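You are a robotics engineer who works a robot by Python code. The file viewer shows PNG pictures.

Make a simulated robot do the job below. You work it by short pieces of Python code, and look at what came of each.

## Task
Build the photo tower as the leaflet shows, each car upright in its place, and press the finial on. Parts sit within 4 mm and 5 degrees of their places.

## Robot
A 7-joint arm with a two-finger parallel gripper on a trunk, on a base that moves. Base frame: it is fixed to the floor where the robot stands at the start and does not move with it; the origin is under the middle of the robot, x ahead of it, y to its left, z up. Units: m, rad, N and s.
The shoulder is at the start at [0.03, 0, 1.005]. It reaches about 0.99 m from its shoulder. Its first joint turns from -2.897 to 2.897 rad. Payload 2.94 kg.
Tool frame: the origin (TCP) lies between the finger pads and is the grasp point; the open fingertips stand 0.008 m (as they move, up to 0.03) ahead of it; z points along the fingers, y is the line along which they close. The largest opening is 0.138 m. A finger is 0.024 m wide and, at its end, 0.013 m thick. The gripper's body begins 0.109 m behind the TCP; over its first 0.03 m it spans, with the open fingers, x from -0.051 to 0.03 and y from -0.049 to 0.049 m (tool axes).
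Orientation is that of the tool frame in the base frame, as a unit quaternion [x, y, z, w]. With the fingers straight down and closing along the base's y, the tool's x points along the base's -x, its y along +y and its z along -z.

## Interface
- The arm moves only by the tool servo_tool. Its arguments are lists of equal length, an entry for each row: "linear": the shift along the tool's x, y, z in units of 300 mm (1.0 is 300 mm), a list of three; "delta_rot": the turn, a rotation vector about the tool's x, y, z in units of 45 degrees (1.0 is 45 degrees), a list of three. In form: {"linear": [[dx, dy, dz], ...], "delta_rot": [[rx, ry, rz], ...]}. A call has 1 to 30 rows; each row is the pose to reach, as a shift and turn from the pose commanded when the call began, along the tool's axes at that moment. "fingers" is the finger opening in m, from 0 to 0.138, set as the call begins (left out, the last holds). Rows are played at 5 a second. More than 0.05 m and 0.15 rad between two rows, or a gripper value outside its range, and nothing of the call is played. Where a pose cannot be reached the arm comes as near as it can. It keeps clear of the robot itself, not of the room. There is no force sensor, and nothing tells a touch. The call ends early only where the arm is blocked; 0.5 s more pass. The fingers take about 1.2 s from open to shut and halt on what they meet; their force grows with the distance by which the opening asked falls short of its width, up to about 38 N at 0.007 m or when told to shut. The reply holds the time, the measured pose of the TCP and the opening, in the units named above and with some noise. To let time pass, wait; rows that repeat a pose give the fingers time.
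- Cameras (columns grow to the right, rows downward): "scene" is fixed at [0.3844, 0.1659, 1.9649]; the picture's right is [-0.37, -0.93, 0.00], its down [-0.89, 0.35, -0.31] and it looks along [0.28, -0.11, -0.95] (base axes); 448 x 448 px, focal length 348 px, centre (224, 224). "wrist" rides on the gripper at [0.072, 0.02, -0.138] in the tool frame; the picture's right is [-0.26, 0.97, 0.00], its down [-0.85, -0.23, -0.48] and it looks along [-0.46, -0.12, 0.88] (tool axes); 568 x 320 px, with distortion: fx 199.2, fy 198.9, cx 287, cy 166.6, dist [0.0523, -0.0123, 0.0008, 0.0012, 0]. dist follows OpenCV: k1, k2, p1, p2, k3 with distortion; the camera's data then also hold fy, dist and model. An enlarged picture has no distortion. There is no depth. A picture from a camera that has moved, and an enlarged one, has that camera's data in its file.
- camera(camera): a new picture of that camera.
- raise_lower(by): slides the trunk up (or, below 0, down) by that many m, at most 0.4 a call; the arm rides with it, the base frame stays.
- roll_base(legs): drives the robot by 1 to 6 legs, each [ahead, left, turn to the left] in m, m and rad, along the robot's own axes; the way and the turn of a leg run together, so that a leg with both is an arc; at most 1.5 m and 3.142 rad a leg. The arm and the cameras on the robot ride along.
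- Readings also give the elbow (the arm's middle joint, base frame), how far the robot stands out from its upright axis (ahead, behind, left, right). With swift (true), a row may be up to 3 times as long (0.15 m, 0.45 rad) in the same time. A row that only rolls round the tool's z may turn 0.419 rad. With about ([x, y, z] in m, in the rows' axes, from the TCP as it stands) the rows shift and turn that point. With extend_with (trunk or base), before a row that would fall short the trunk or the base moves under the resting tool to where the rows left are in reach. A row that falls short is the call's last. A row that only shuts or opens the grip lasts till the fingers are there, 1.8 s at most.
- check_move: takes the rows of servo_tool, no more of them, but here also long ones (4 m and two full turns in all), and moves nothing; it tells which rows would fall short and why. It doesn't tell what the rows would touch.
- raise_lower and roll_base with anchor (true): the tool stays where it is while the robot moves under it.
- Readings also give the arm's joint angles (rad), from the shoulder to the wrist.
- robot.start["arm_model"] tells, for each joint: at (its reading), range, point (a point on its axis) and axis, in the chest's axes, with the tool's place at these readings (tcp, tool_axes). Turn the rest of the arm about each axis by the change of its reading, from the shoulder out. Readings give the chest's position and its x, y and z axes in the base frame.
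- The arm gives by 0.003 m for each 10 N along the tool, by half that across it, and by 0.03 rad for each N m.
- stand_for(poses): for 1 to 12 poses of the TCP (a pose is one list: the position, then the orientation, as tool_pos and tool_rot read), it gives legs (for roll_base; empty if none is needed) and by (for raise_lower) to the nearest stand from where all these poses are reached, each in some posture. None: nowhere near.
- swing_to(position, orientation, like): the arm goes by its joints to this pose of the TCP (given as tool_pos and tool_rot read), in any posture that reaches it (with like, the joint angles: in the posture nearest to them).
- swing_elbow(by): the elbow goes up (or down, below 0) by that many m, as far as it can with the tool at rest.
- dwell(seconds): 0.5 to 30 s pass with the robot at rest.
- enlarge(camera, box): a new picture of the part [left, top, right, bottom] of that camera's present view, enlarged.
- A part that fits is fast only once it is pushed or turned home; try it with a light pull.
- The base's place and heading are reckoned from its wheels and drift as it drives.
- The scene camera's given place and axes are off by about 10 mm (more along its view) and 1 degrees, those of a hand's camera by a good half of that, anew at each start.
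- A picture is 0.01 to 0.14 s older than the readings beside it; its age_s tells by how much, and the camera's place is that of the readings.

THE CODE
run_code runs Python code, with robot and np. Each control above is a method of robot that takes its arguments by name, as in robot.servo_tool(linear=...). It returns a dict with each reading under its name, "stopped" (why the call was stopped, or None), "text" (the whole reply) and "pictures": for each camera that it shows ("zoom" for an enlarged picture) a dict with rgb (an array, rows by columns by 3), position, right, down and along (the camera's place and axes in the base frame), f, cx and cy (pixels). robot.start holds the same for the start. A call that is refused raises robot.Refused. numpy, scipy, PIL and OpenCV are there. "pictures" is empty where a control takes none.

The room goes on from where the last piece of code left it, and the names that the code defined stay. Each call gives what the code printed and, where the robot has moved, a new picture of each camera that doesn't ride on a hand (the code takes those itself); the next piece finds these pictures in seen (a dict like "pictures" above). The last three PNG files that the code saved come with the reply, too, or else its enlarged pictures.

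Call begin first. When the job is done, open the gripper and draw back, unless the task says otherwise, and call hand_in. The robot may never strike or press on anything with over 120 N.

Request:
begin()

```text
The code runs in /workdir/runs/start0.
t: 0.0
tool_pos: [0.4295, -0.0417, 1.0963]
tool_rot: [0.0, 1.0, -0.001, 0.0]
gripper_width: 0.138
joint angles: [0.096, 0.047, -0.007, 1.609, 0.0, 1.487, -0.103]
elbow: [0.083, -0.0064, 1.3606]
trunk travel left (down, up): [-0.225, 0.229]
robot x, y, heading: [-0.001, 0.0023, -0.003]
stands out: [0.481, 0.283, 0.283, 0.283]
chest position: [0.0012, 0.0004, 1.0051]
chest axes: [[1.0, 0.0, 0.0], [0.0, 1.0, 0.0], [0.0, 0.0, 1.0]]
at 0 s; pictures: scene
```

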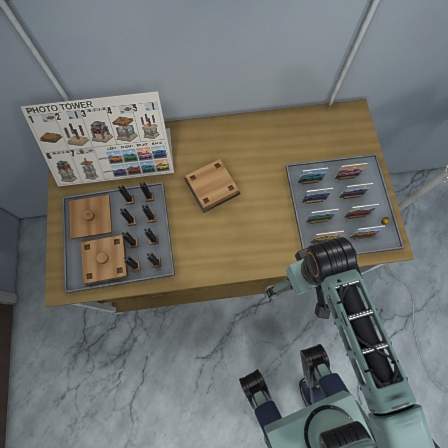

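```python
from PIL import Image
import json
print({k:(v if k!='pictures' else list(v)) for k,v in robot.start.items()})
def save(p,name,scale=1):
    im=Image.fromarray(p['rgb'])
    if scale!=1: im=im.resize((int(im.width*scale),int(im.height*scale)),Image.LANCZOS)
    im.save(name)
r=robot.enlarge(camera='scene',box=[15,80,185,200]); p=r['pictures']['zoom']; print(p['rgb'].shape, {k:v for k,v in p.items() if k!='rgb'}); save(p,'a.png',2)
r=robot.enlarge(camera='scene',box=[50,150,250,310]); p=r['pictures']['zoom']; save(p,'b.png',2)
r=robot.enlarge(camera='scene',box=[275,140,415,270]); p=r['pictures']['zoom']; save(p,'c.png',2)
```

```text
{'stopped': None, 'text': 't: 0.0\ntool_pos: [0.4295, -0.0417, 1.0963]\ntool_rot: [0.0, 1.0, -0.001, 0.0]\ngripper_width: 0.138\njoint angles: [0.096, 0.047, -0.007, 1.609, 0.0, 1.487, -0.103]\nelbow: [0.083, -0.0064, 1.3606]\ntrunk travel left (down, up): [-0.225, 0.229]\nrobot x, y, heading: [-0.001, 0.0023, -0.003]\nstands out: [0.481, 0.283, 0.283, 0.283]\nchest position: [0.0012, 0.0004, 1.0051]\nchest axes: [[1.0, 0.0, 0.0], [0.0, 1.0, 0.0], [0.0, 0.0, 1.0]]', 't': 0.0, 'tool_pos': [0.4295, -0.0417, 1.0963], 'tool_rot': [0.0, 1.0, -0.001, 0.0], 'gripper_width': 0.138, 'joint angles': [0.096, 0.047, -0.007, 1.609, 0.0, 1.487, -0.103], 'elbow': [0.083, -0.0064, 1.3606], 'trunk travel left (down, up)': [-0.225, 0.229], 'robot x, y, heading': [-0.001, 0.0023, -0.003], 'stands out': [0.481, 0.283, 0.283, 0.283], 'chest position': [0.0012, 0.0004, 1.0051], 'chest axes': [[1.0, 0.0, 0.0], [0.0, 1.0, 0.0], [0.0, 0.0, 1.0]], 'pictures': ['scene', 'wrist'], 'arm_model': {'at': [0.09652, 0.04677, -0.00698, 1.60867, 0.00017, 1.48615, -0.1035], 'range': [[-2.86234, 2.86234], [-1.46608, 2.05949], [-2.56563, 2.56563], [0.03491, 2.56563], [-2.86234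, 2.86234], [-2.00713, 2.00713], [-3.00197, 3.00197]], 'point': [[0.03, 0.0, -0.14], [0.03, 0.0, 0.0], [0.035, -0.0005, 0.1079], [0.0807, -0.0051, 0.358], [0.1946, -0.017, 0.3826], [0.4305, -0.0414, 0.3625], [0.4305, -0.0415, 0.2925]], 'axis': [[0.0, 0.0, -1.0], [0.0963, 0.9953, 0.0], [0.0465, -0.0045, 0.9989], [0.1032, 0.9947, -0.0003], [0.9911, -0.1029, -0.0844], [0.1032, 0.9947, -0.0002], [0.0, -0.0002, -1.0]], 'slides': [False, False, False, False, False, False, False], 'tcp': [0.4305, -0.0415, 0.0905], 'tool_axes': [[-1.0, 0.0, 0.0], [0.0, 1.0, -0.0002], [0.0, -0.0002, -1.0]]}}
(448, 448, 3) {'position': array([0.3844, 0.1659, 1.9649]), 'right': array([-0.3675, -0.93  ,  0.    ]), 'down': array([-0.8854,  0.3499, -0.306 ]), 'along': array([ 0.2846, -0.1125, -0.952 ]), 'f': 918.5, 'cx': 550.8, 'cy': 445.4, 'age_s': 0.1}
at 0 s; pictures: a.png, b.png, c.png
```

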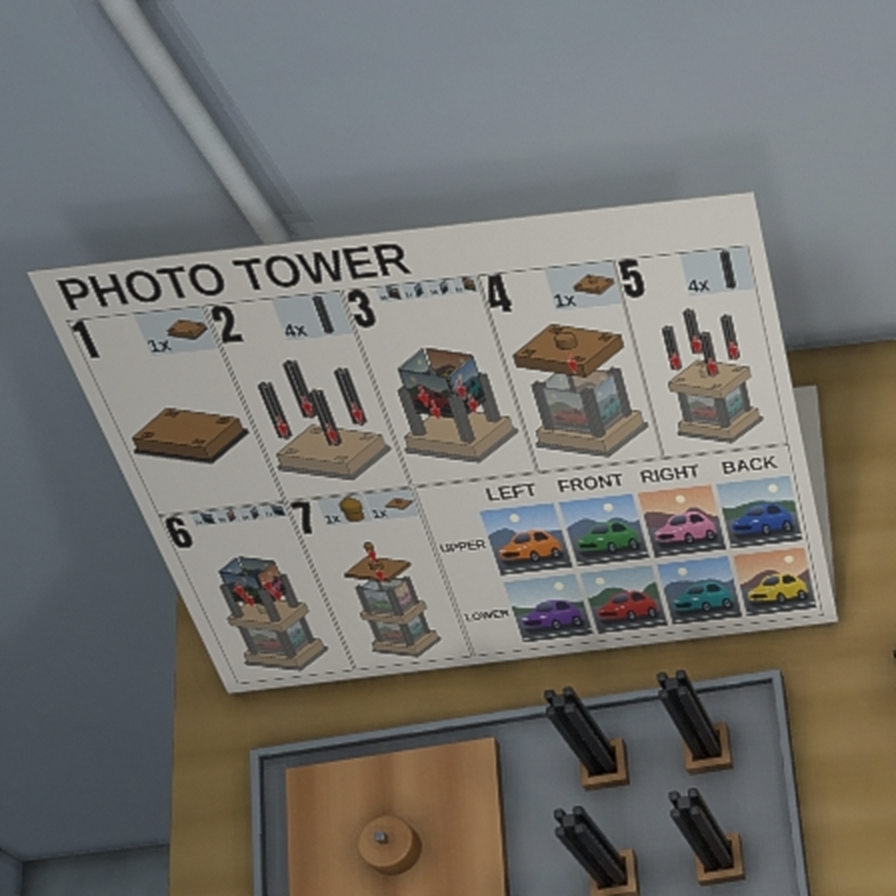

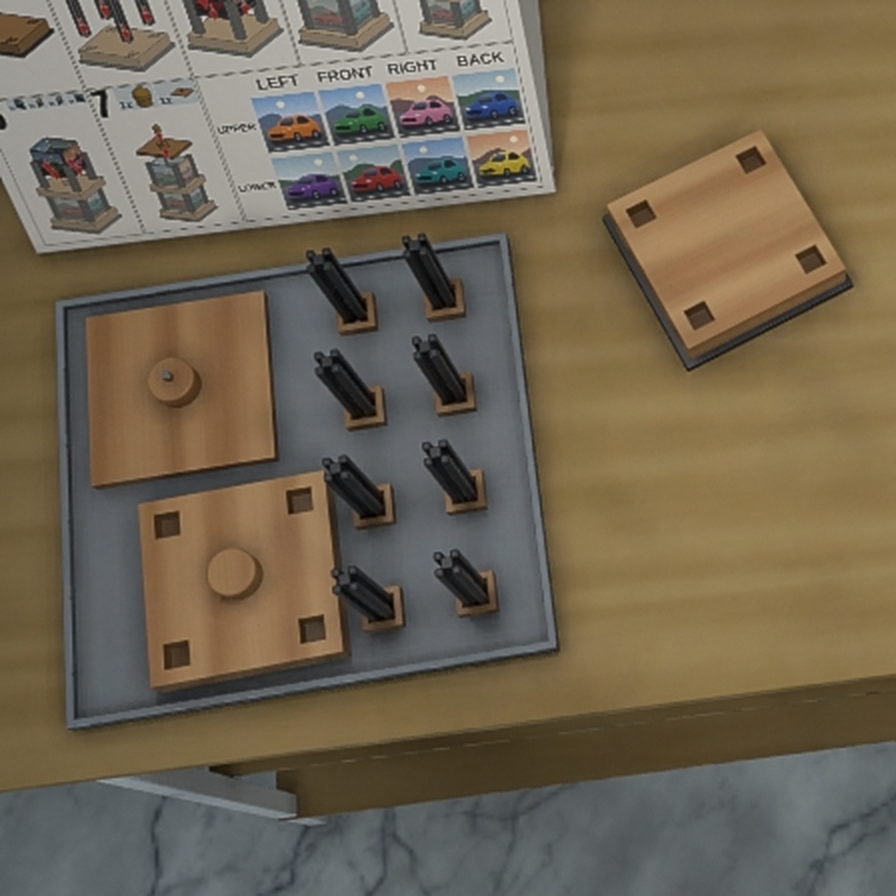

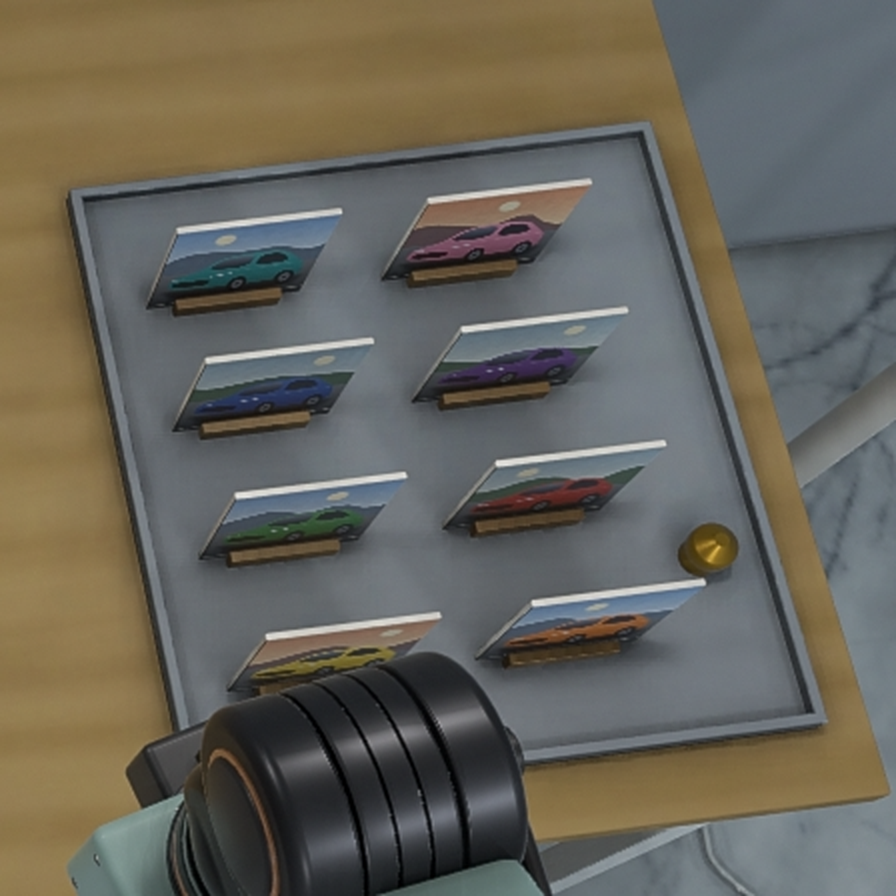

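```python
r=robot.enlarge(camera='scene',box=[22,98,97,173]); p=r['pictures']['zoom']; save(p,'a.png',2)
r=robot.enlarge(camera='scene',box=[85,90,165,170]); p=r['pictures']['zoom']; save(p,'b.png',2)
r=robot.enlarge(camera='scene',box=[45,135,120,210]); p=r['pictures']['zoom']; save(p,'c.png',2)
```

```text
at 0 s; pictures: a.png, b.png, c.png
```

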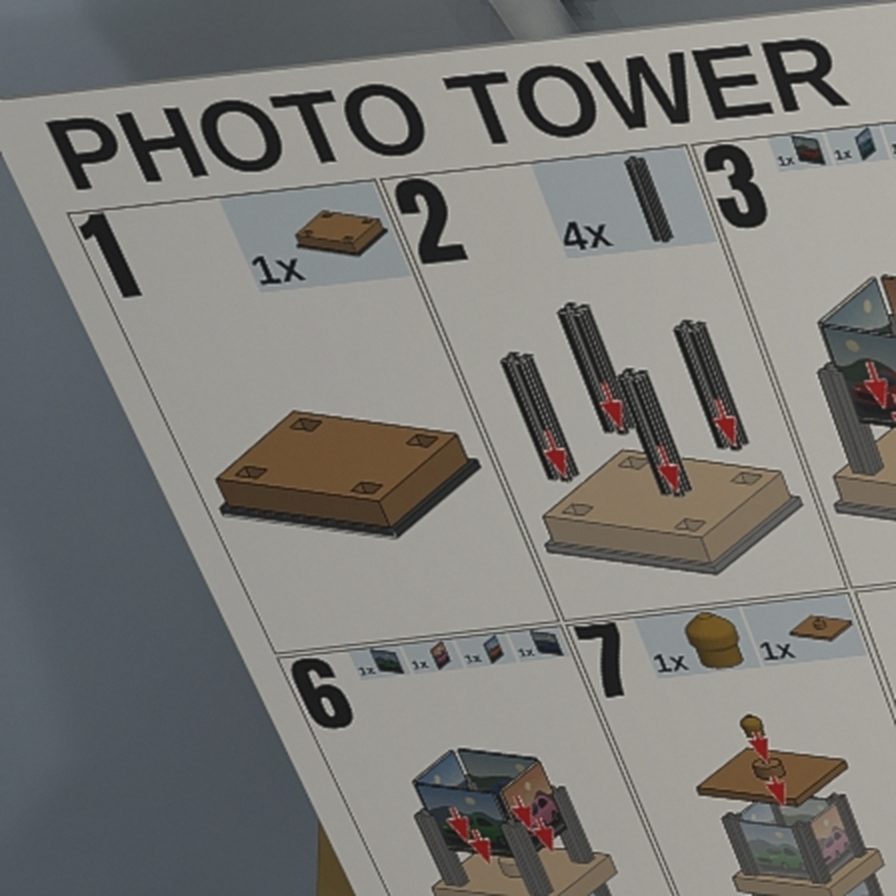

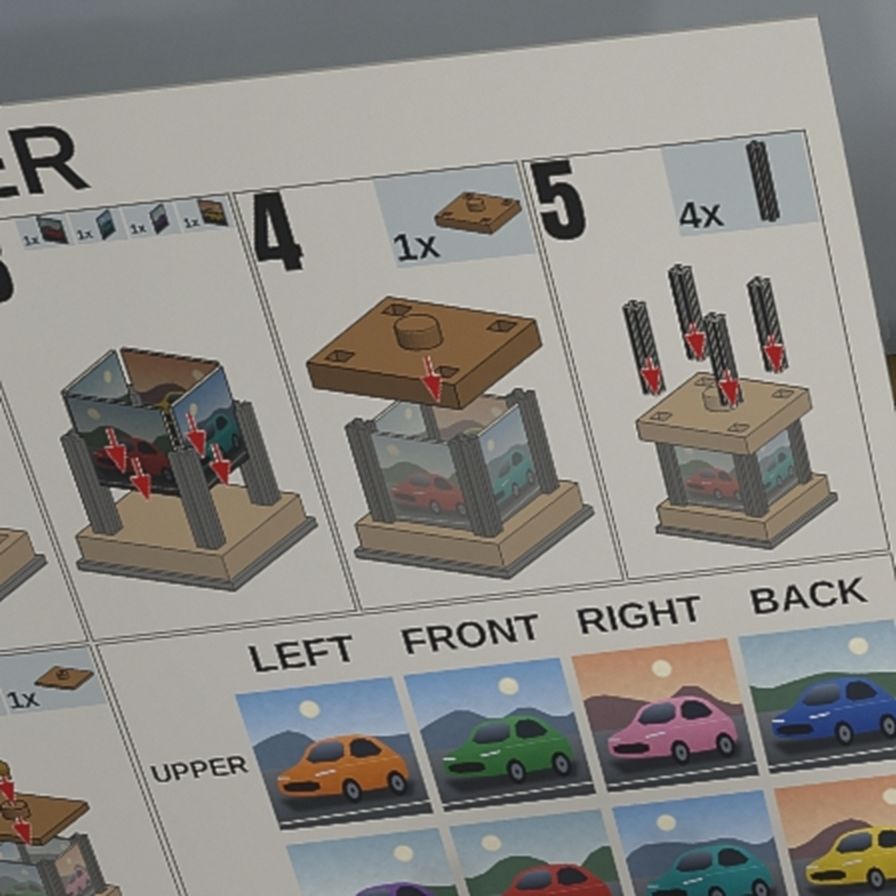

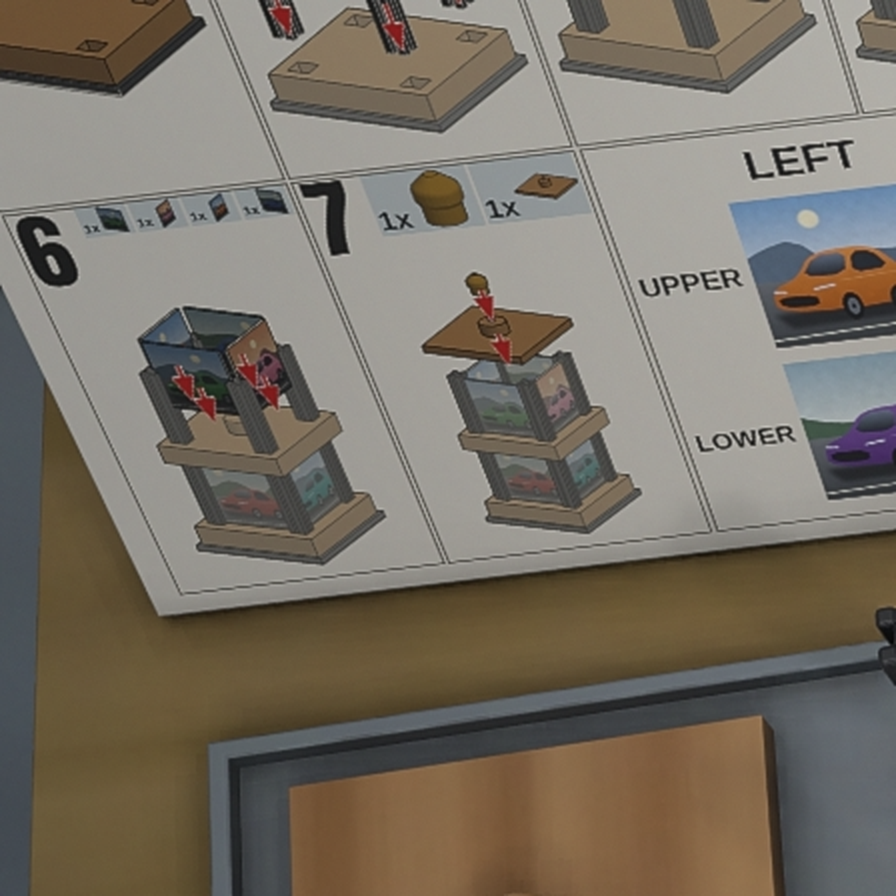

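```python
r=robot.enlarge(camera='scene',box=[97,130,177,190]); p=r['pictures']['zoom']; save(p,'a.png',2)
r=robot.enlarge(camera='scene',box=[175,148,250,223]); p=r['pictures']['zoom']; save(p,'b.png',2)
r=robot.enlarge(camera='scene',box=[100,205,175,280]); p=r['pictures']['zoom']; save(p,'c.png',2)
```

```text
at 0 s; pictures: a.png, b.png, c.png
```

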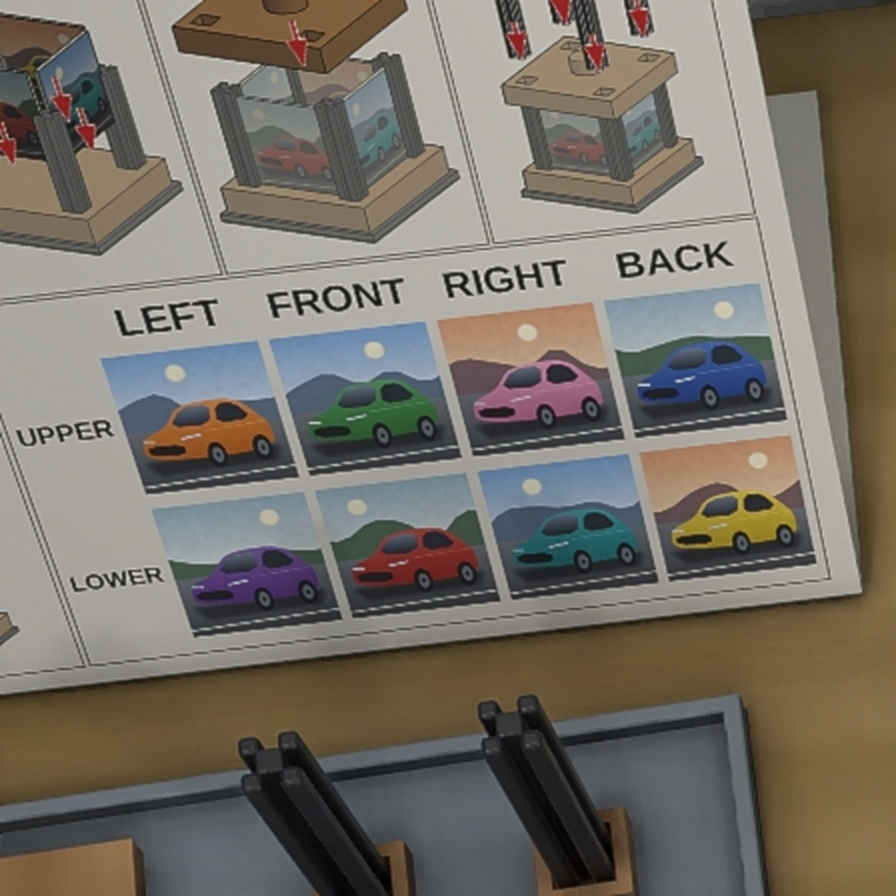

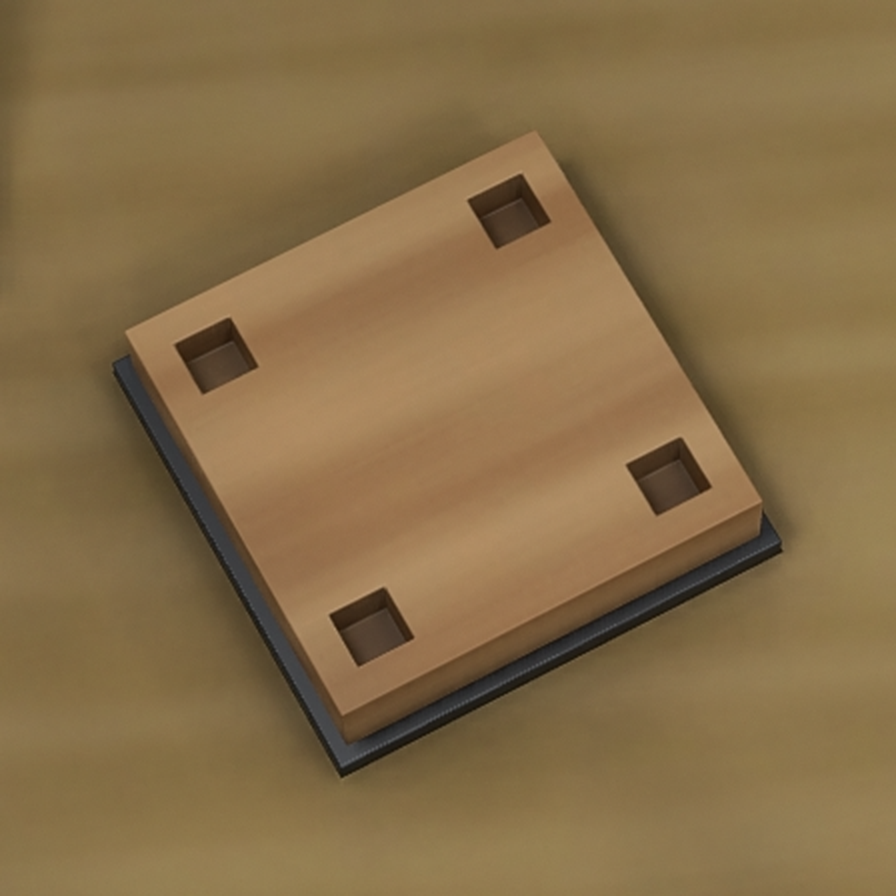

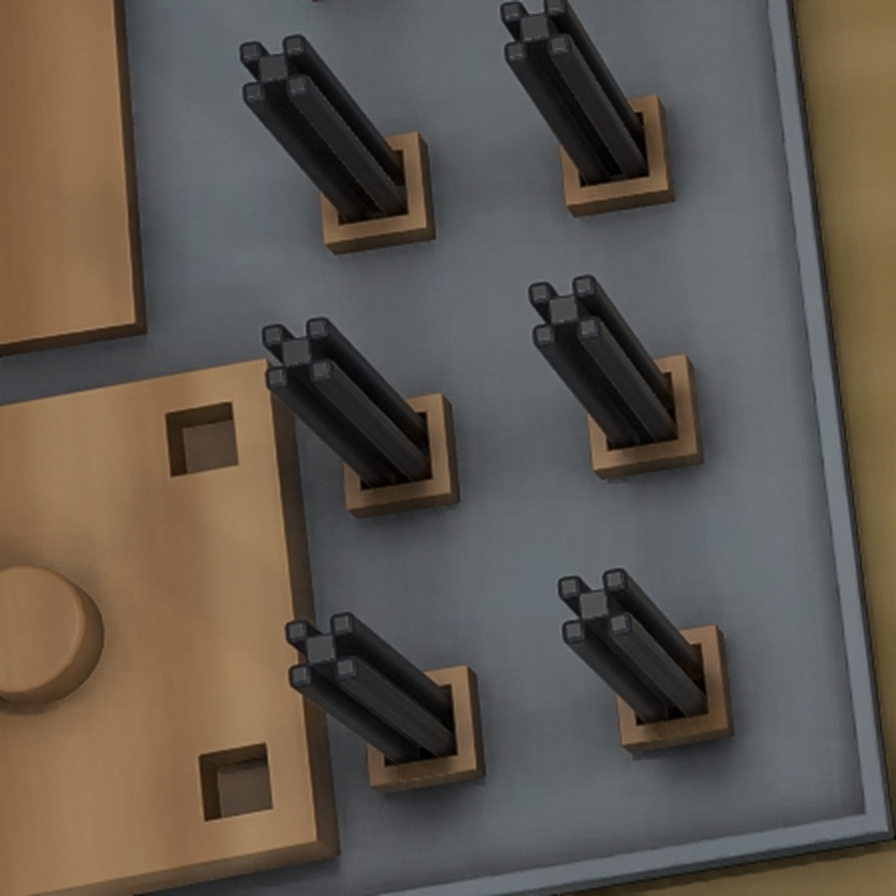

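```python
import cv2, time
from scipy.spatial.transform import Rotation as Rot
np.set_printoptions(precision=4,suppress=True,linewidth=160)
r=robot.camera(camera='wrist'); p=r['pictures']['wrist']; print({k:v for k,v in p.items() if k!='rgb'}); print(r['text'])
save(p,'a.png',2)
W0=p
S0=robot.camera(camera='scene')['pictures']['scene']
def ray(p,u,v):
    if 'dist' in p and p['dist'] is not None:
        K=np.array([[p['f'],0,p['cx']],[0,p.get('fy',p['f']),p['cy']],[0,0,1]])
        x,y=cv2.undistortPoints(np.array([[[u,v]]],float),K,np.array(p['dist'],float))[0,0]
    else:
        x=(u-p['cx'])/p['f']; y=(v-p['cy'])/p['f']
    d=np.array(p['along'])+x*np.array(p['right'])+y*np.array(p['down'])
    return np.array(p['position']),d/np.linalg.norm(d)
def atz(p,u,v,z):
    o,d=ray(p,u,v); return o+d*(z-o[2])/d[2]
for z in (0.7,0.75,0.8,0.85):
    print(z,[atz(S0,*uv,z)[:2] for uv in [(47,305),(413,260),(367,98),(212,184),(120,235),(345,203)]])
```

```text
{'position': array([ 0.3571, -0.0226,  1.2339]), 'right': array([0.2609, 0.9654, 0.0008]), 'down': array([ 0.8491, -0.2298,  0.4757]), 'along': array([ 0.4594, -0.1234, -0.8795]), 'f': 199.2, 'cx': 287.0, 'cy': 166.6, 'fy': 198.9, 'dist': array([ 0.0523, -0.0123,  0.0008,  0.0012,  0.    ]), 'model': 'radial', 'age_s': 0.036}
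taken
0.7 [array([0.7126, 0.7113]), array([ 0.3765, -0.5809]), array([ 1.0668, -0.7671]), array([ 0.9347, -0.0005]), array([0.8662, 0.3975]), array([ 0.6694, -0.4526])]
0.75 [array([0.6996, 0.6898]), array([ 0.3768, -0.5514]), array([ 1.0398, -0.7302]), array([0.9129, 0.0061]), array([0.8472, 0.3883]), array([ 0.6581, -0.4281])]
0.8 [array([0.6866, 0.6682]), array([ 0.3771, -0.5218]), array([ 1.0129, -0.6934]), array([0.8912, 0.0126]), array([0.8281, 0.3792]), array([ 0.6469, -0.4037])]
0.85 [array([0.6737, 0.6466]), array([ 0.3774, -0.4923]), array([ 0.9859, -0.6565]), array([0.8694, 0.0192]), array([0.8091, 0.37  ]), array([ 0.6356, -0.3793])]
at 0 s; pictures: a.png
```

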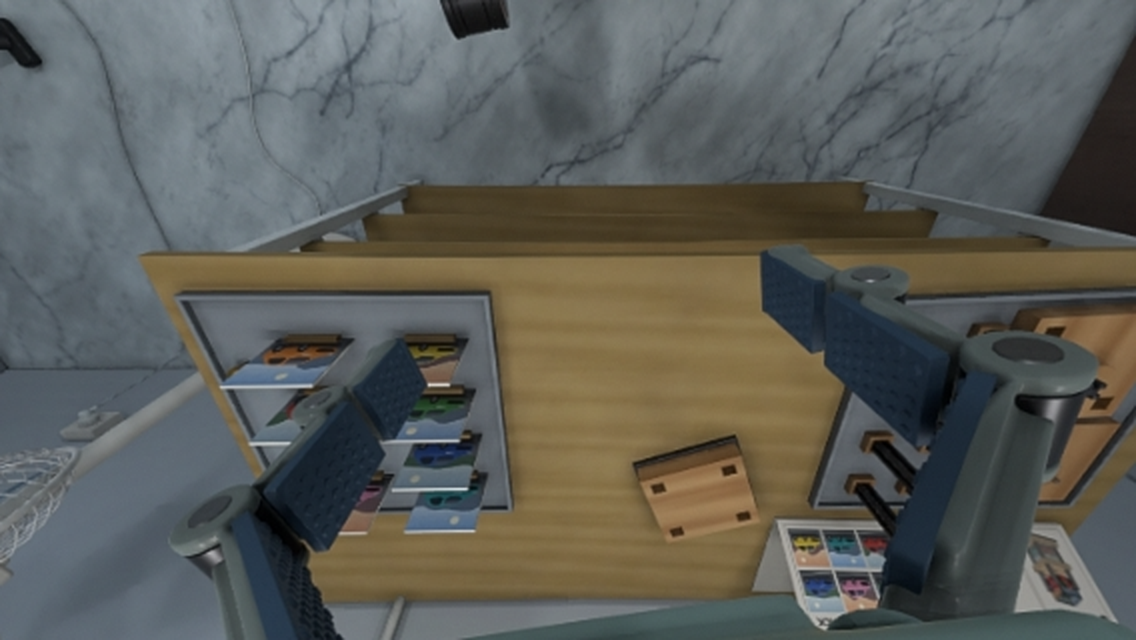

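```python
def tri(obs):
    A=np.zeros((3,3));b=np.zeros(3)
    R=[ray(p,u,v) for p,u,v in obs]
    for o,d in R:
        M=np.eye(3)-np.outer(d,d);A+=M;b+=M@o
    x=np.linalg.solve(A,b)
    return x,[float(np.linalg.norm(np.cross(x-o,d))) for o,d in R]
def proj(p,X):
    X=np.atleast_2d(X)-np.array(p['position'])
    c=np.stack([X@p['right'],X@p['down'],X@p['along']],1)
    if p.get('dist') is not None:
        K=np.array([[p['f'],0,p['cx']],[0,p.get('fy',p['f']),p['cy']],[0,0,1]])
        return cv2.projectPoints(c,np.zeros(3),np.zeros(3),K,np.array(p['dist'],float))[0][:,0]
    return np.stack([p['cx']+p['f']*c[:,0]/c[:,2],p['cy']+p['f']*c[:,1]/c[:,2]],1)
print(tri([(S0,413,260),(W0,69.5,127.5)]))
k=75/896
H=[(215,355),(509,211),(668,476),(371,626)]
Wh=[(744,517),(677,531),(658,487),(729,470)]
for h,w in zip(H,Wh):
    print(tri([(S0,175+h[0]*k,148+h[1]*k),(W0,w[0]/2,w[1]/2)]))
```

```text
(array([ 0.3727, -0.5344,  0.7794]), [0.004271978691360872, 0.004271978691360983])
(array([0.9161, 0.0764, 0.8465]), [0.0043723154243220114, 0.004372315424322096])
(array([ 0.9313, -0.0214,  0.8411]), [0.0048408436402040105, 0.004840843640204011])
(array([ 0.8344, -0.0334,  0.8391]), [0.005350362583314999, 0.005350362583314938])
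(array([0.8191, 0.0644, 0.8452]), [0.005124892331059359, 0.005124892331059318])
at 0 s; pictures: none, as the robot has not moved
```

```python
r=robot.enlarge(camera='scene',box=[210,230,428,448]); p=r['pictures']['zoom']; save(p,'a.png',2)
print(atz(S0,252,383,0.1),atz(S0,315,358,0.1),atz(S0,252,383,0.5),atz(S0,315,358,0.5))
q=[0,1,0,0]
print(robot.stand_for(poses=[[0.875,0.02,0.9]+q,[0.925,0.02,1.1]+q,[0.925,0.02,0.88]+q]))
```

```text
[0.1301 0.1188 0.1   ] [ 0.1197 -0.2191  0.1   ] [0.1846 0.1289 0.5   ] [ 0.1765 -0.1365  0.5   ]
{'stopped': None, 'text': 'legs: None\nby: None', 'legs': None, 'by': None, 'pictures': {}}
at 0 s; pictures: scene, a.png
```

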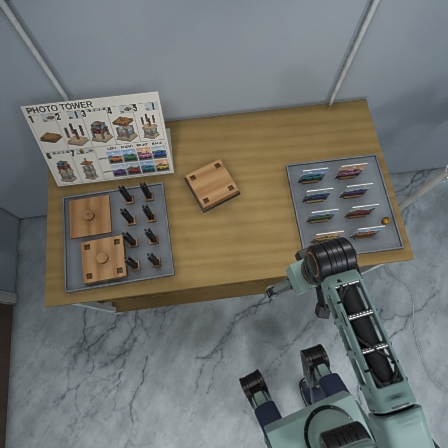

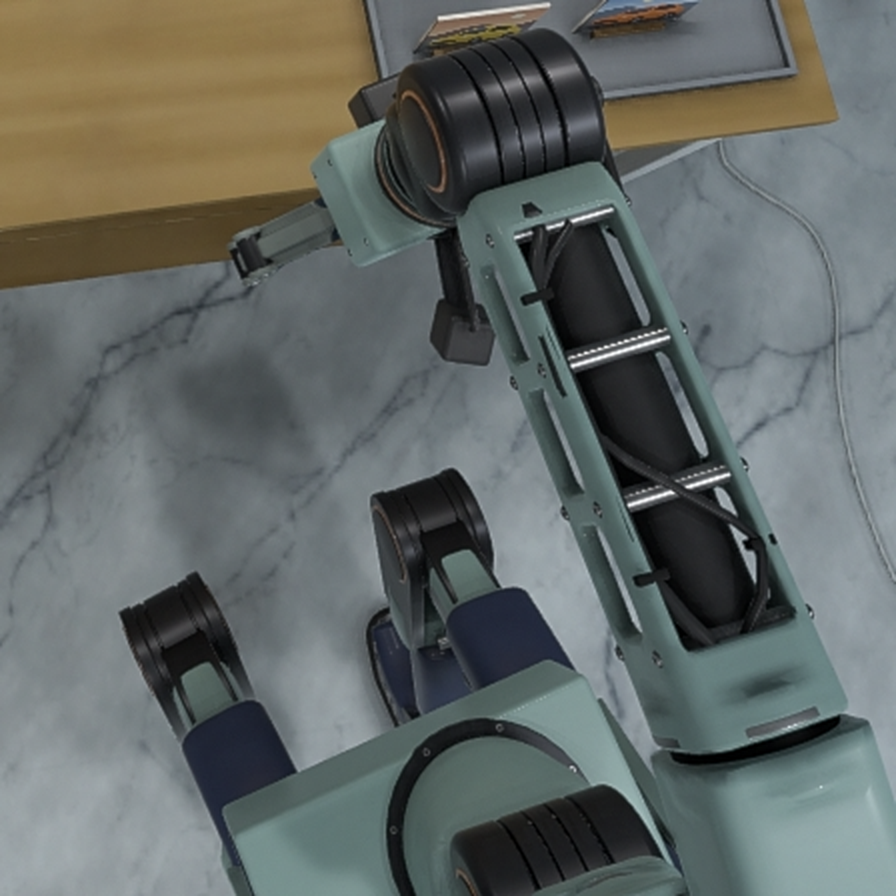

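```python
print([atz(W0,u/2,v/2,0.8) for u,v in [(139,255),(500,256),(740,254)]])
r=robot.roll_base(legs=[[0,0,-0.252],[0,0.2,0],[0.10,0,0]]); print(r['text'])
r=robot.camera(camera='wrist'); W1=r['pictures']['wrist']; save(W1,'a.png',2)
```

```text
[array([ 0.3679, -0.5116,  0.8   ]), array([ 0.4673, -0.1377,  0.8   ]), array([0.5353, 0.1199, 0.8   ])]
t: 4.2
tool_pos: [0.5525, 0.0206, 1.0952]
tool_rot: [0.126, 0.992, 0.001, 0.0]
gripper_width: 0.138
joint angles: [0.096, 0.047, -0.007, 1.609, 0.0, 1.487, -0.103]
elbow: [0.2259, 0.1444, 1.3616]
trunk travel left (down, up): [-0.225, 0.229]
robot x, y, heading: [0.1497, 0.168, -0.253]
stands out: [0.482, 0.283, 0.283, 0.283]
chest position: [0.1457, 0.1685, 1.0049]
chest axes: [[0.9683, -0.2499, -0.0001], [0.2499, 0.9683, 0.0], [0.0, 0.0, 1.0]]
at 4 s; pictures: scene, a.png
```

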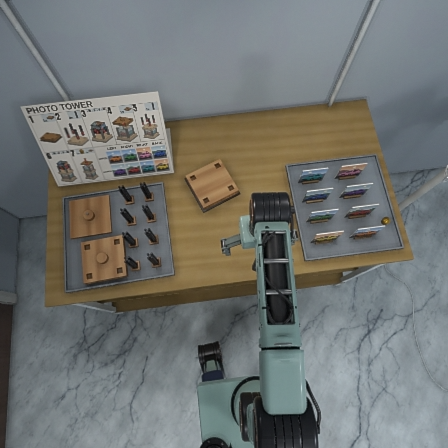

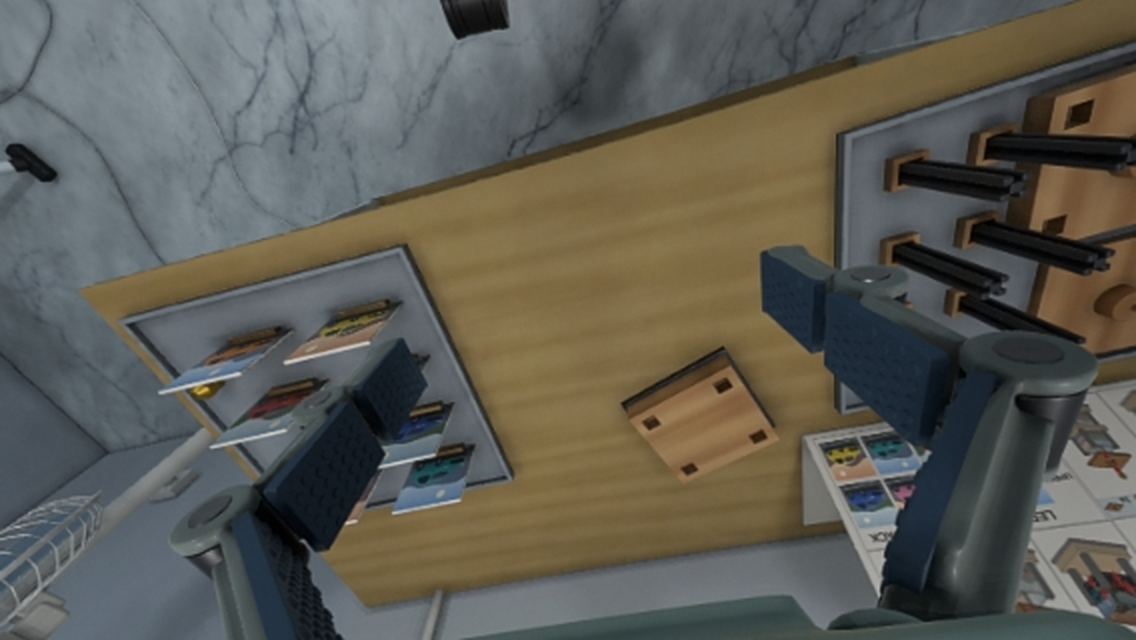

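```python
print([atz(W1,u/2,v/2,0.8) for u,v in [(81,290),(500,172),(1000,22)]])
r=robot.raise_lower(by=0.15); print(r['text'])
r=robot.roll_base(legs=[[0.075,0.02,0]]); print(r['text'])
L=[robot.dwell(seconds=0.5) for i in range(12)]
for k in ['tool_pos','tool_rot','joint angles','chest position','gripper_width']:
    A=np.array([l[k] for l in L]); print(k,A.mean(0),A.std(0))
C=[robot.camera(camera='wrist') for i in range(6)]
print(C[0].keys())
for k in ['position','along','right']:
    A=np.array([c['pictures']['wrist'][k] for c in C]); print(k,A.mean(0),A.std(0))
W2=C[-1]['pictures']['wrist']; save(W2,'a.png',2)
```

```text
[array([ 0.369 , -0.5112,  0.8   ]), array([ 0.4932, -0.0319,  0.8   ]), array([0.6088, 0.3977, 0.8   ])]
t: 6.6
tool_pos: [0.5523, 0.0208, 1.2455]
tool_rot: [0.126, 0.992, 0.001, 0.0]
gripper_width: 0.138
joint angles: [0.096, 0.047, -0.007, 1.604, 0.0, 1.491, -0.103]
elbow: [0.2239, 0.1458, 1.5111]
trunk travel left (down, up): [-0.375, 0.079]
robot x, y, heading: [0.1502, 0.1679, -0.253]
stands out: [0.481, 0.283, 0.283, 0.283]
chest position: [0.1471, 0.168, 1.153]
chest axes: [[0.9683, -0.2499, 0.0], [0.2499, 0.9683, 0.0], [0.0, 0.0, 1.0]]
t: 7.9
tool_pos: [0.6317, 0.0225, 1.2456]
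tool_rot: [0.125, 0.992, 0.001, 0.0]
gripper_width: 0.138
joint angles: [0.096, 0.047, -0.007, 1.604, 0.0, 1.491, -0.103]
elbow: [0.303, 0.1429, 1.5121]
trunk travel left (down, up): [-0.373, 0.08]
robot x, y, heading: [0.2231, 0.1708, -0.253]
stands out: [0.482, 0.283, 0.283, 0.283]
chest position: [0.2251, 0.1692, 1.1528]
chest axes: [[0.9685, -0.249, -0.0003], [0.249, 0.9685, -0.0001], [0.0003, 0.0, 1.0]]
tool_pos [0.6319 0.0225 1.2458] [0. 0. 0.]
tool_rot [0.125 0.992 0.001 0.   ] [0. 0. 0. 0.]
joint angles [ 0.096  0.047 -0.007  1.604  0.     1.491 -0.103] [0. 0. 0. 0. 0. 0. 0.]
chest position [0.2253 0.1692 1.1528] [0. 0. 0.]
gripper_width 0.13799999999999998 2.7755575615628914e-17
dict_keys(['stopped', 'text', 'taken', 'pictures'])
position [0.5663 0.0589 1.3844] [0. 0. 0.]
along [ 0.4135 -0.2365 -0.8792] [0. 0. 0.]
right [ 0.4949  0.869  -0.001 ] [0. 0. 0.]
at 14 s; pictures: scene, a.png
```

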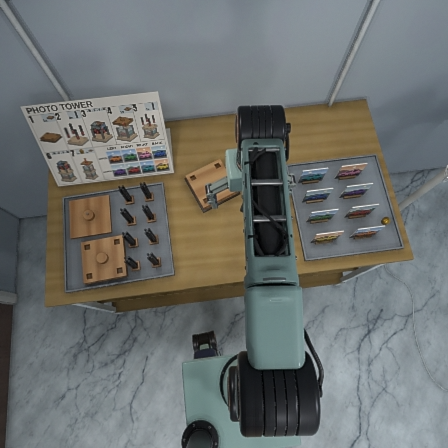

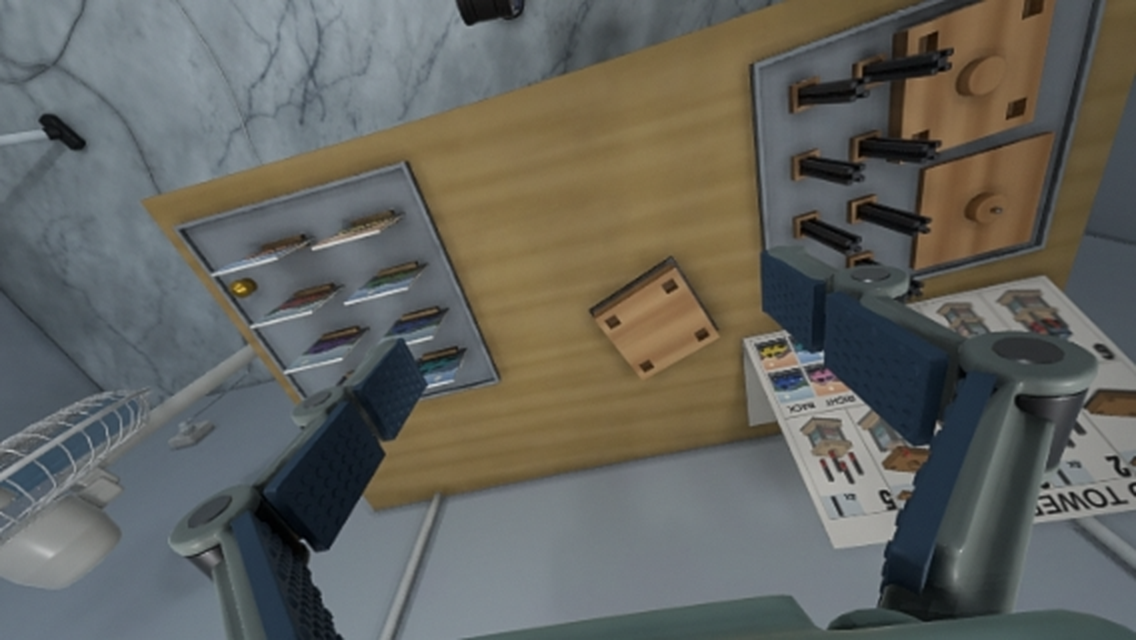

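```python
def Rt(yaw,tilt=0.0,roll=0.0):
    # degrees; tool z down, tool x = -heading; tilt>0 leans the fingers towards the heading
    R0=np.array([[-1,0,0],[0,1,0],[0,0,-1.]])
    return Rot.from_euler('z',yaw,degrees=True).as_matrix()@Rot.from_euler('x',roll,degrees=True).as_matrix()@Rot.from_euler('y',-tilt,degrees=True).as_matrix()@R0
ST={}
def upd(r):
    if 'tool_pos' in r:
        ST['p']=np.array(r['tool_pos']); ST['R']=Rot.from_quat(r['tool_rot']).as_matrix(); ST['r']=r
    return r
upd(robot.dwell(seconds=0.5))
ST['cp']=ST['p'].copy(); ST['cR']=ST['R'].copy()
def resync():
    ST['cp']=ST['p'].copy(); ST['cR']=ST['R'].copy()
def rows_to(p,R,step=0.04,rstep=0.12,p0=None,R0=None):
    p0=ST['cp'] if p0 is None else p0; R0=ST['cR'] if R0 is None else R0
    d=R0.T@(np.array(p)-p0); rv=Rot.from_matrix(R0.T@R).as_rotvec()
    n=int(max(1,np.ceil(np.linalg.norm(d)/step),np.ceil(np.linalg.norm(rv)/rstep)))
    return d,rv,n
def err():
    return (ST['p']-ST['cp'])*1000, np.degrees(Rot.from_matrix(ST['R']@ST['cR'].T).as_rotvec())
def go(p=None,R=None,f=None,step=0.04,rstep=0.12,hold=1,v=True):
    p=ST['cp'].copy() if p is None else np.array(p,float); R=ST['cR'].copy() if R is None else R
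    while True:
        d,rv,n=rows_to(p,R,step,rstep)
        m=min(n,30-hold)
        ts=[(i+1)/n for i in range(m)]+([1.0]*hold if m==n else [])
        kw={} if f is None else {'fingers':float(f)}
        r=upd(robot.servo_tool(linear=[(d*t/0.3).tolist() for t in ts],delta_rot=[(rv*t/(np.pi/4)).tolist() for t in ts],**kw))
        t=ts[-1]
        ST['cp']=ST['cp']+ST['cR']@(d*t); ST['cR']=ST['cR']@Rot.from_rotvec(rv*t).as_matrix()
        if r['stopped']:
            print('STOPPED',r['stopped'],'| at',ST['p'],'err',err()); print(r['text']); resync(); return False
        if m==n: break
    if v: e=err(); print('at',ST['p'],'err mm',e[0].round(1),'deg',e[1].round(2),'w',r['gripper_width'],'q',r['joint angles'],'cz',r['chest position'][2])
    return True
def chk(p,R):
    d,rv,n=rows_to(p,R); n=min(n,30)
    ts=[(i+1)/n for i in range(n)]
    return robot.check_move(linear=[(d*t/0.3).tolist() for t in ts],delta_rot=[(rv*t/(np.pi/4)).tolist() for t in ts])['text']
def wcam(): return robot.camera(camera='wrist')['pictures']['wrist']
def zoom(box,cam='wrist'): return robot.enlarge(camera=cam,box=[int(round(b)) for b in box])['pictures']['zoom']
print(chk([0.82,0.02,1.0],Rt(8)))
print(chk([0.925,0.02,0.95],Rt(98)))
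print(chk([0.925,0.02,1.13],Rt(-82)))
print(chk([0.931,-0.021,0.95],Rt(8)))
go([0.82,0.02,1.0],Rt(8))
w=wcam(); save(w,'a.png',2)
```

```text
every row is in reach
every row is in reach
would fall short: row 10 (row 10: the arm is stretched; short by 0.021 m and 0.07 rad; the last pose is in reach with the trunk moved by 0.05 m; with extend_with the robot looks for a place from which the rows are in reach)
every row is in reach
at [0.8184 0.0211 1.0007] err mm [-1.6  1.1  0.7] deg [-0.1  -0.24 -0.09] w 0.138 q [0.04, 0.695, 0.073, 1.367, -0.052, 1.08, -0.349] cz 1.1528
at 17 s; pictures: scene, a.png
```

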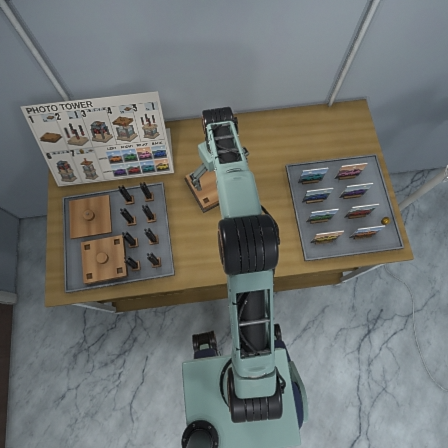

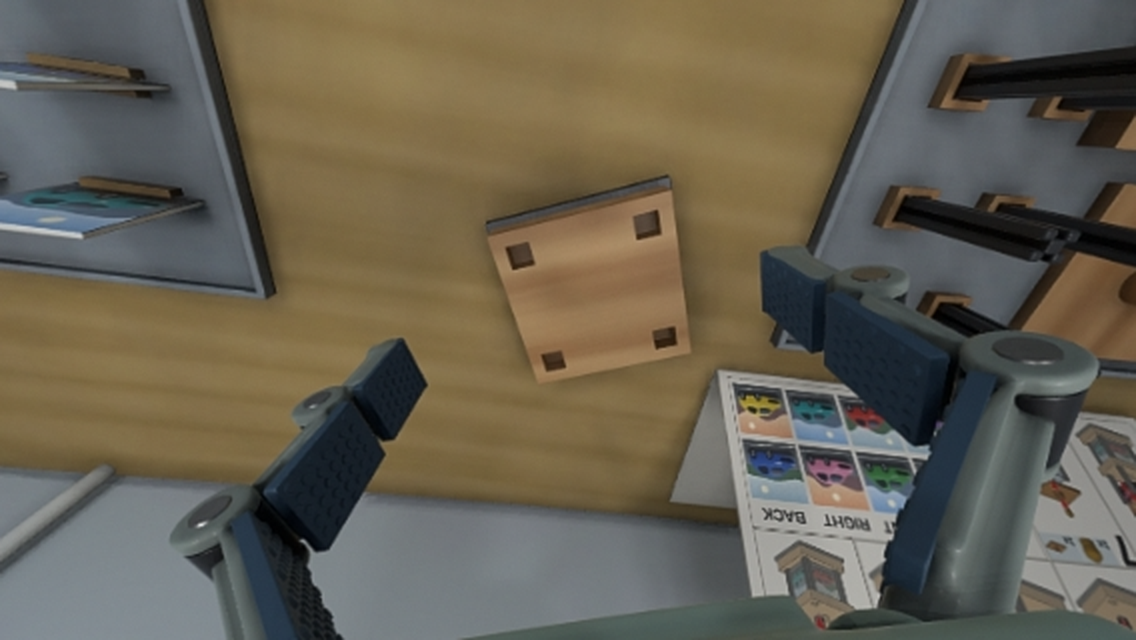

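```python
Cn_p=np.array([0.072,0.02,-0.138])
def zoom_pts(P,margin=1.15,w=None,minsz=54):
    w=wcam() if w is None else w
    uv=proj(w,P); c=(uv.min(0)+uv.max(0))/2; s=max((uv.max(0)-uv.min(0)).max()*margin,minsz); s=min(s,320)
    c=np.clip(c,[s/2,s/2],[568-s/2,320-s/2])
    z=zoom([c[0]-s/2,c[1]-s/2,c[0]+s/2,c[1]+s/2]); z['tp']=ST['p'].copy(); z['tR']=ST['R'].copy(); z['cp']=ST['cp'].copy(); z['cR']=ST['cR'].copy(); z['q']=ST['r']['joint angles']; z['w']=w
    return z
def Rz(a): return Rot.from_euler('z',a,degrees=True).as_matrix()
def sq(c,yaw,h,hy=None):
    hy=h if hy is None else hy
    return np.array(c)+np.array([[-h,-hy,0],[h,-hy,0],[h,hy,0],[-h,hy,0]])@Rz(yaw).T
B=np.array([0.875,0.02,0.84]); Byaw=8
CAL=[]
def mont(ims,name,cols=3,sc=1):
    ims=[i['rgb'] if isinstance(i,dict) else i for i in ims]
    h=max(i.shape[0] for i in ims); w=max(i.shape[1] for i in ims)
    rows=(len(ims)+cols-1)//cols
    M=np.zeros((rows*h,cols*w,3),np.uint8)
    for k,i in enumerate(ims): M[k//cols*h:k//cols*h+i.shape[0],k%cols*w:k%cols*w+i.shape[1]]=i
    save({'rgb':M},name,sc)
for pos,yaw,tilt in [([0.82,0.02,1.0],8,0),([0.86,0.02,0.92],8,0),([0.84,0.02,0.92],8,25),([0.86,0.01,0.94],53,0),([0.875,0.0,0.94],98,0),([0.86,0.03,0.94],-37,0),([0.875,0.03,0.94],-82,0),([0.87,0.02,1.04],-82,0),([0.87,0.02,1.04],8,0)]:
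    go(pos,Rt(yaw,tilt),hold=3)
    CAL.append(zoom_pts(sq(B,Byaw,0.075)))
print(CAL[0]['rgb'].shape,{k:v for k,v in CAL[0].items() if k not in('rgb','w')})
mont(CAL,'a.png',3,1.3)
```

```text
at [0.8196 0.0207 1.0015] err mm [-0.4  0.7  1.5] deg [-0.09 -0.35 -0.09] w 0.138 q [0.04, 0.693, 0.073, 1.368, -0.052, 1.079, -0.349] cz 1.1528
at [0.8589 0.0197 0.9214] err mm [-1.1 -0.3  1.4] deg [-0.1  -0.24 -0.09] w 0.138 q [0.017, 0.909, 0.068, 1.215, -0.061, 1.018, -0.333] cz 1.1528
at [0.8392 0.0181 0.9211] err mm [-0.8 -1.9  1.1] deg [-0.29 -0.14 -0.31] w 0.138 q [0.286, 0.682, 0.278, 1.791, 0.075, 0.297, -0.557] cz 1.1528
at [0.8596 0.0077 0.9411] err mm [-0.4 -2.3  1.1] deg [ 0.05  0.15 -0.18] w 0.138 q [0.155, 0.913, 0.288, 1.182, -0.258, 1.086, -1.026] cz 1.1528
at [ 0.8752 -0.0013  0.941 ] err mm [ 0.2 -1.3  1. ] deg [-0.25  0.06 -0.3 ] w 0.138 q [0.223, 0.988, 0.44, 1.082, -0.403, 1.15, -1.758] cz 1.1528
at [0.8603 0.0278 0.9402] err mm [ 0.3 -2.2  0.2] deg [-0.04 -0.11  0.02] w 0.138 q [-0.065, 0.881, -0.052, 1.211, 0.045, 1.049, 0.401] cz 1.1528
at [0.875  0.0276 0.9378] err mm [ 0.  -2.4 -2.2] deg [0.08 0.09 0.03] w 0.138 q [-0.155, 0.939, -0.22, 1.121, 0.197, 1.103, 1.114] cz 1.1528
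at [0.8697 0.0191 1.0411] err mm [-0.3 -0.9  1.1] deg [0.08 0.09 0.03] w 0.138 q [-0.14, 0.827, -0.236, 1.025, 0.178, 1.309, 1.112] cz 1.1528
at [0.8702 0.0187 1.0402] err mm [ 0.2 -1.3  0.2] deg [-0.22 -0.13  0.02] w 0.138 q [0.012, 0.819, 0.073, 1.03, -0.059, 1.293, -0.337] cz 1.1528
(319, 568, 3) {'position': array([0.744 , 0.0304, 1.1402]), 'right': array([0.1258, 0.9921, 0.0013]), 'down': array([ 0.8712, -0.1111,  0.4781]), 'along': array([ 0.4745, -0.059 , -0.8783]), 'f': 491.7, 'cx': 286.5, 'cy': 219.4, 'age_s': 0.035, 'tp': array([0.8196, 0.0207, 1.0015]), 'tR': array([[-0.9905, -0.1376,  0.0061],
       [-0.1376,  0.9905, -0.0016],
       [-0.0058, -0.0024, -1.    ]]), 'cp': array([0.82, 0.02, 1.  ]), 'cR': array([[-0.9903, -0.1392,  0.    ],
       [-0.1392,  0.9903,  0.    ],
       [ 0.    , -0.    , -1.    ]]), 'q': [0.04, 0.693, 0.073, 1.368, -0.052, 1.079, -0.349]}
at 37 s; pictures: scene
```

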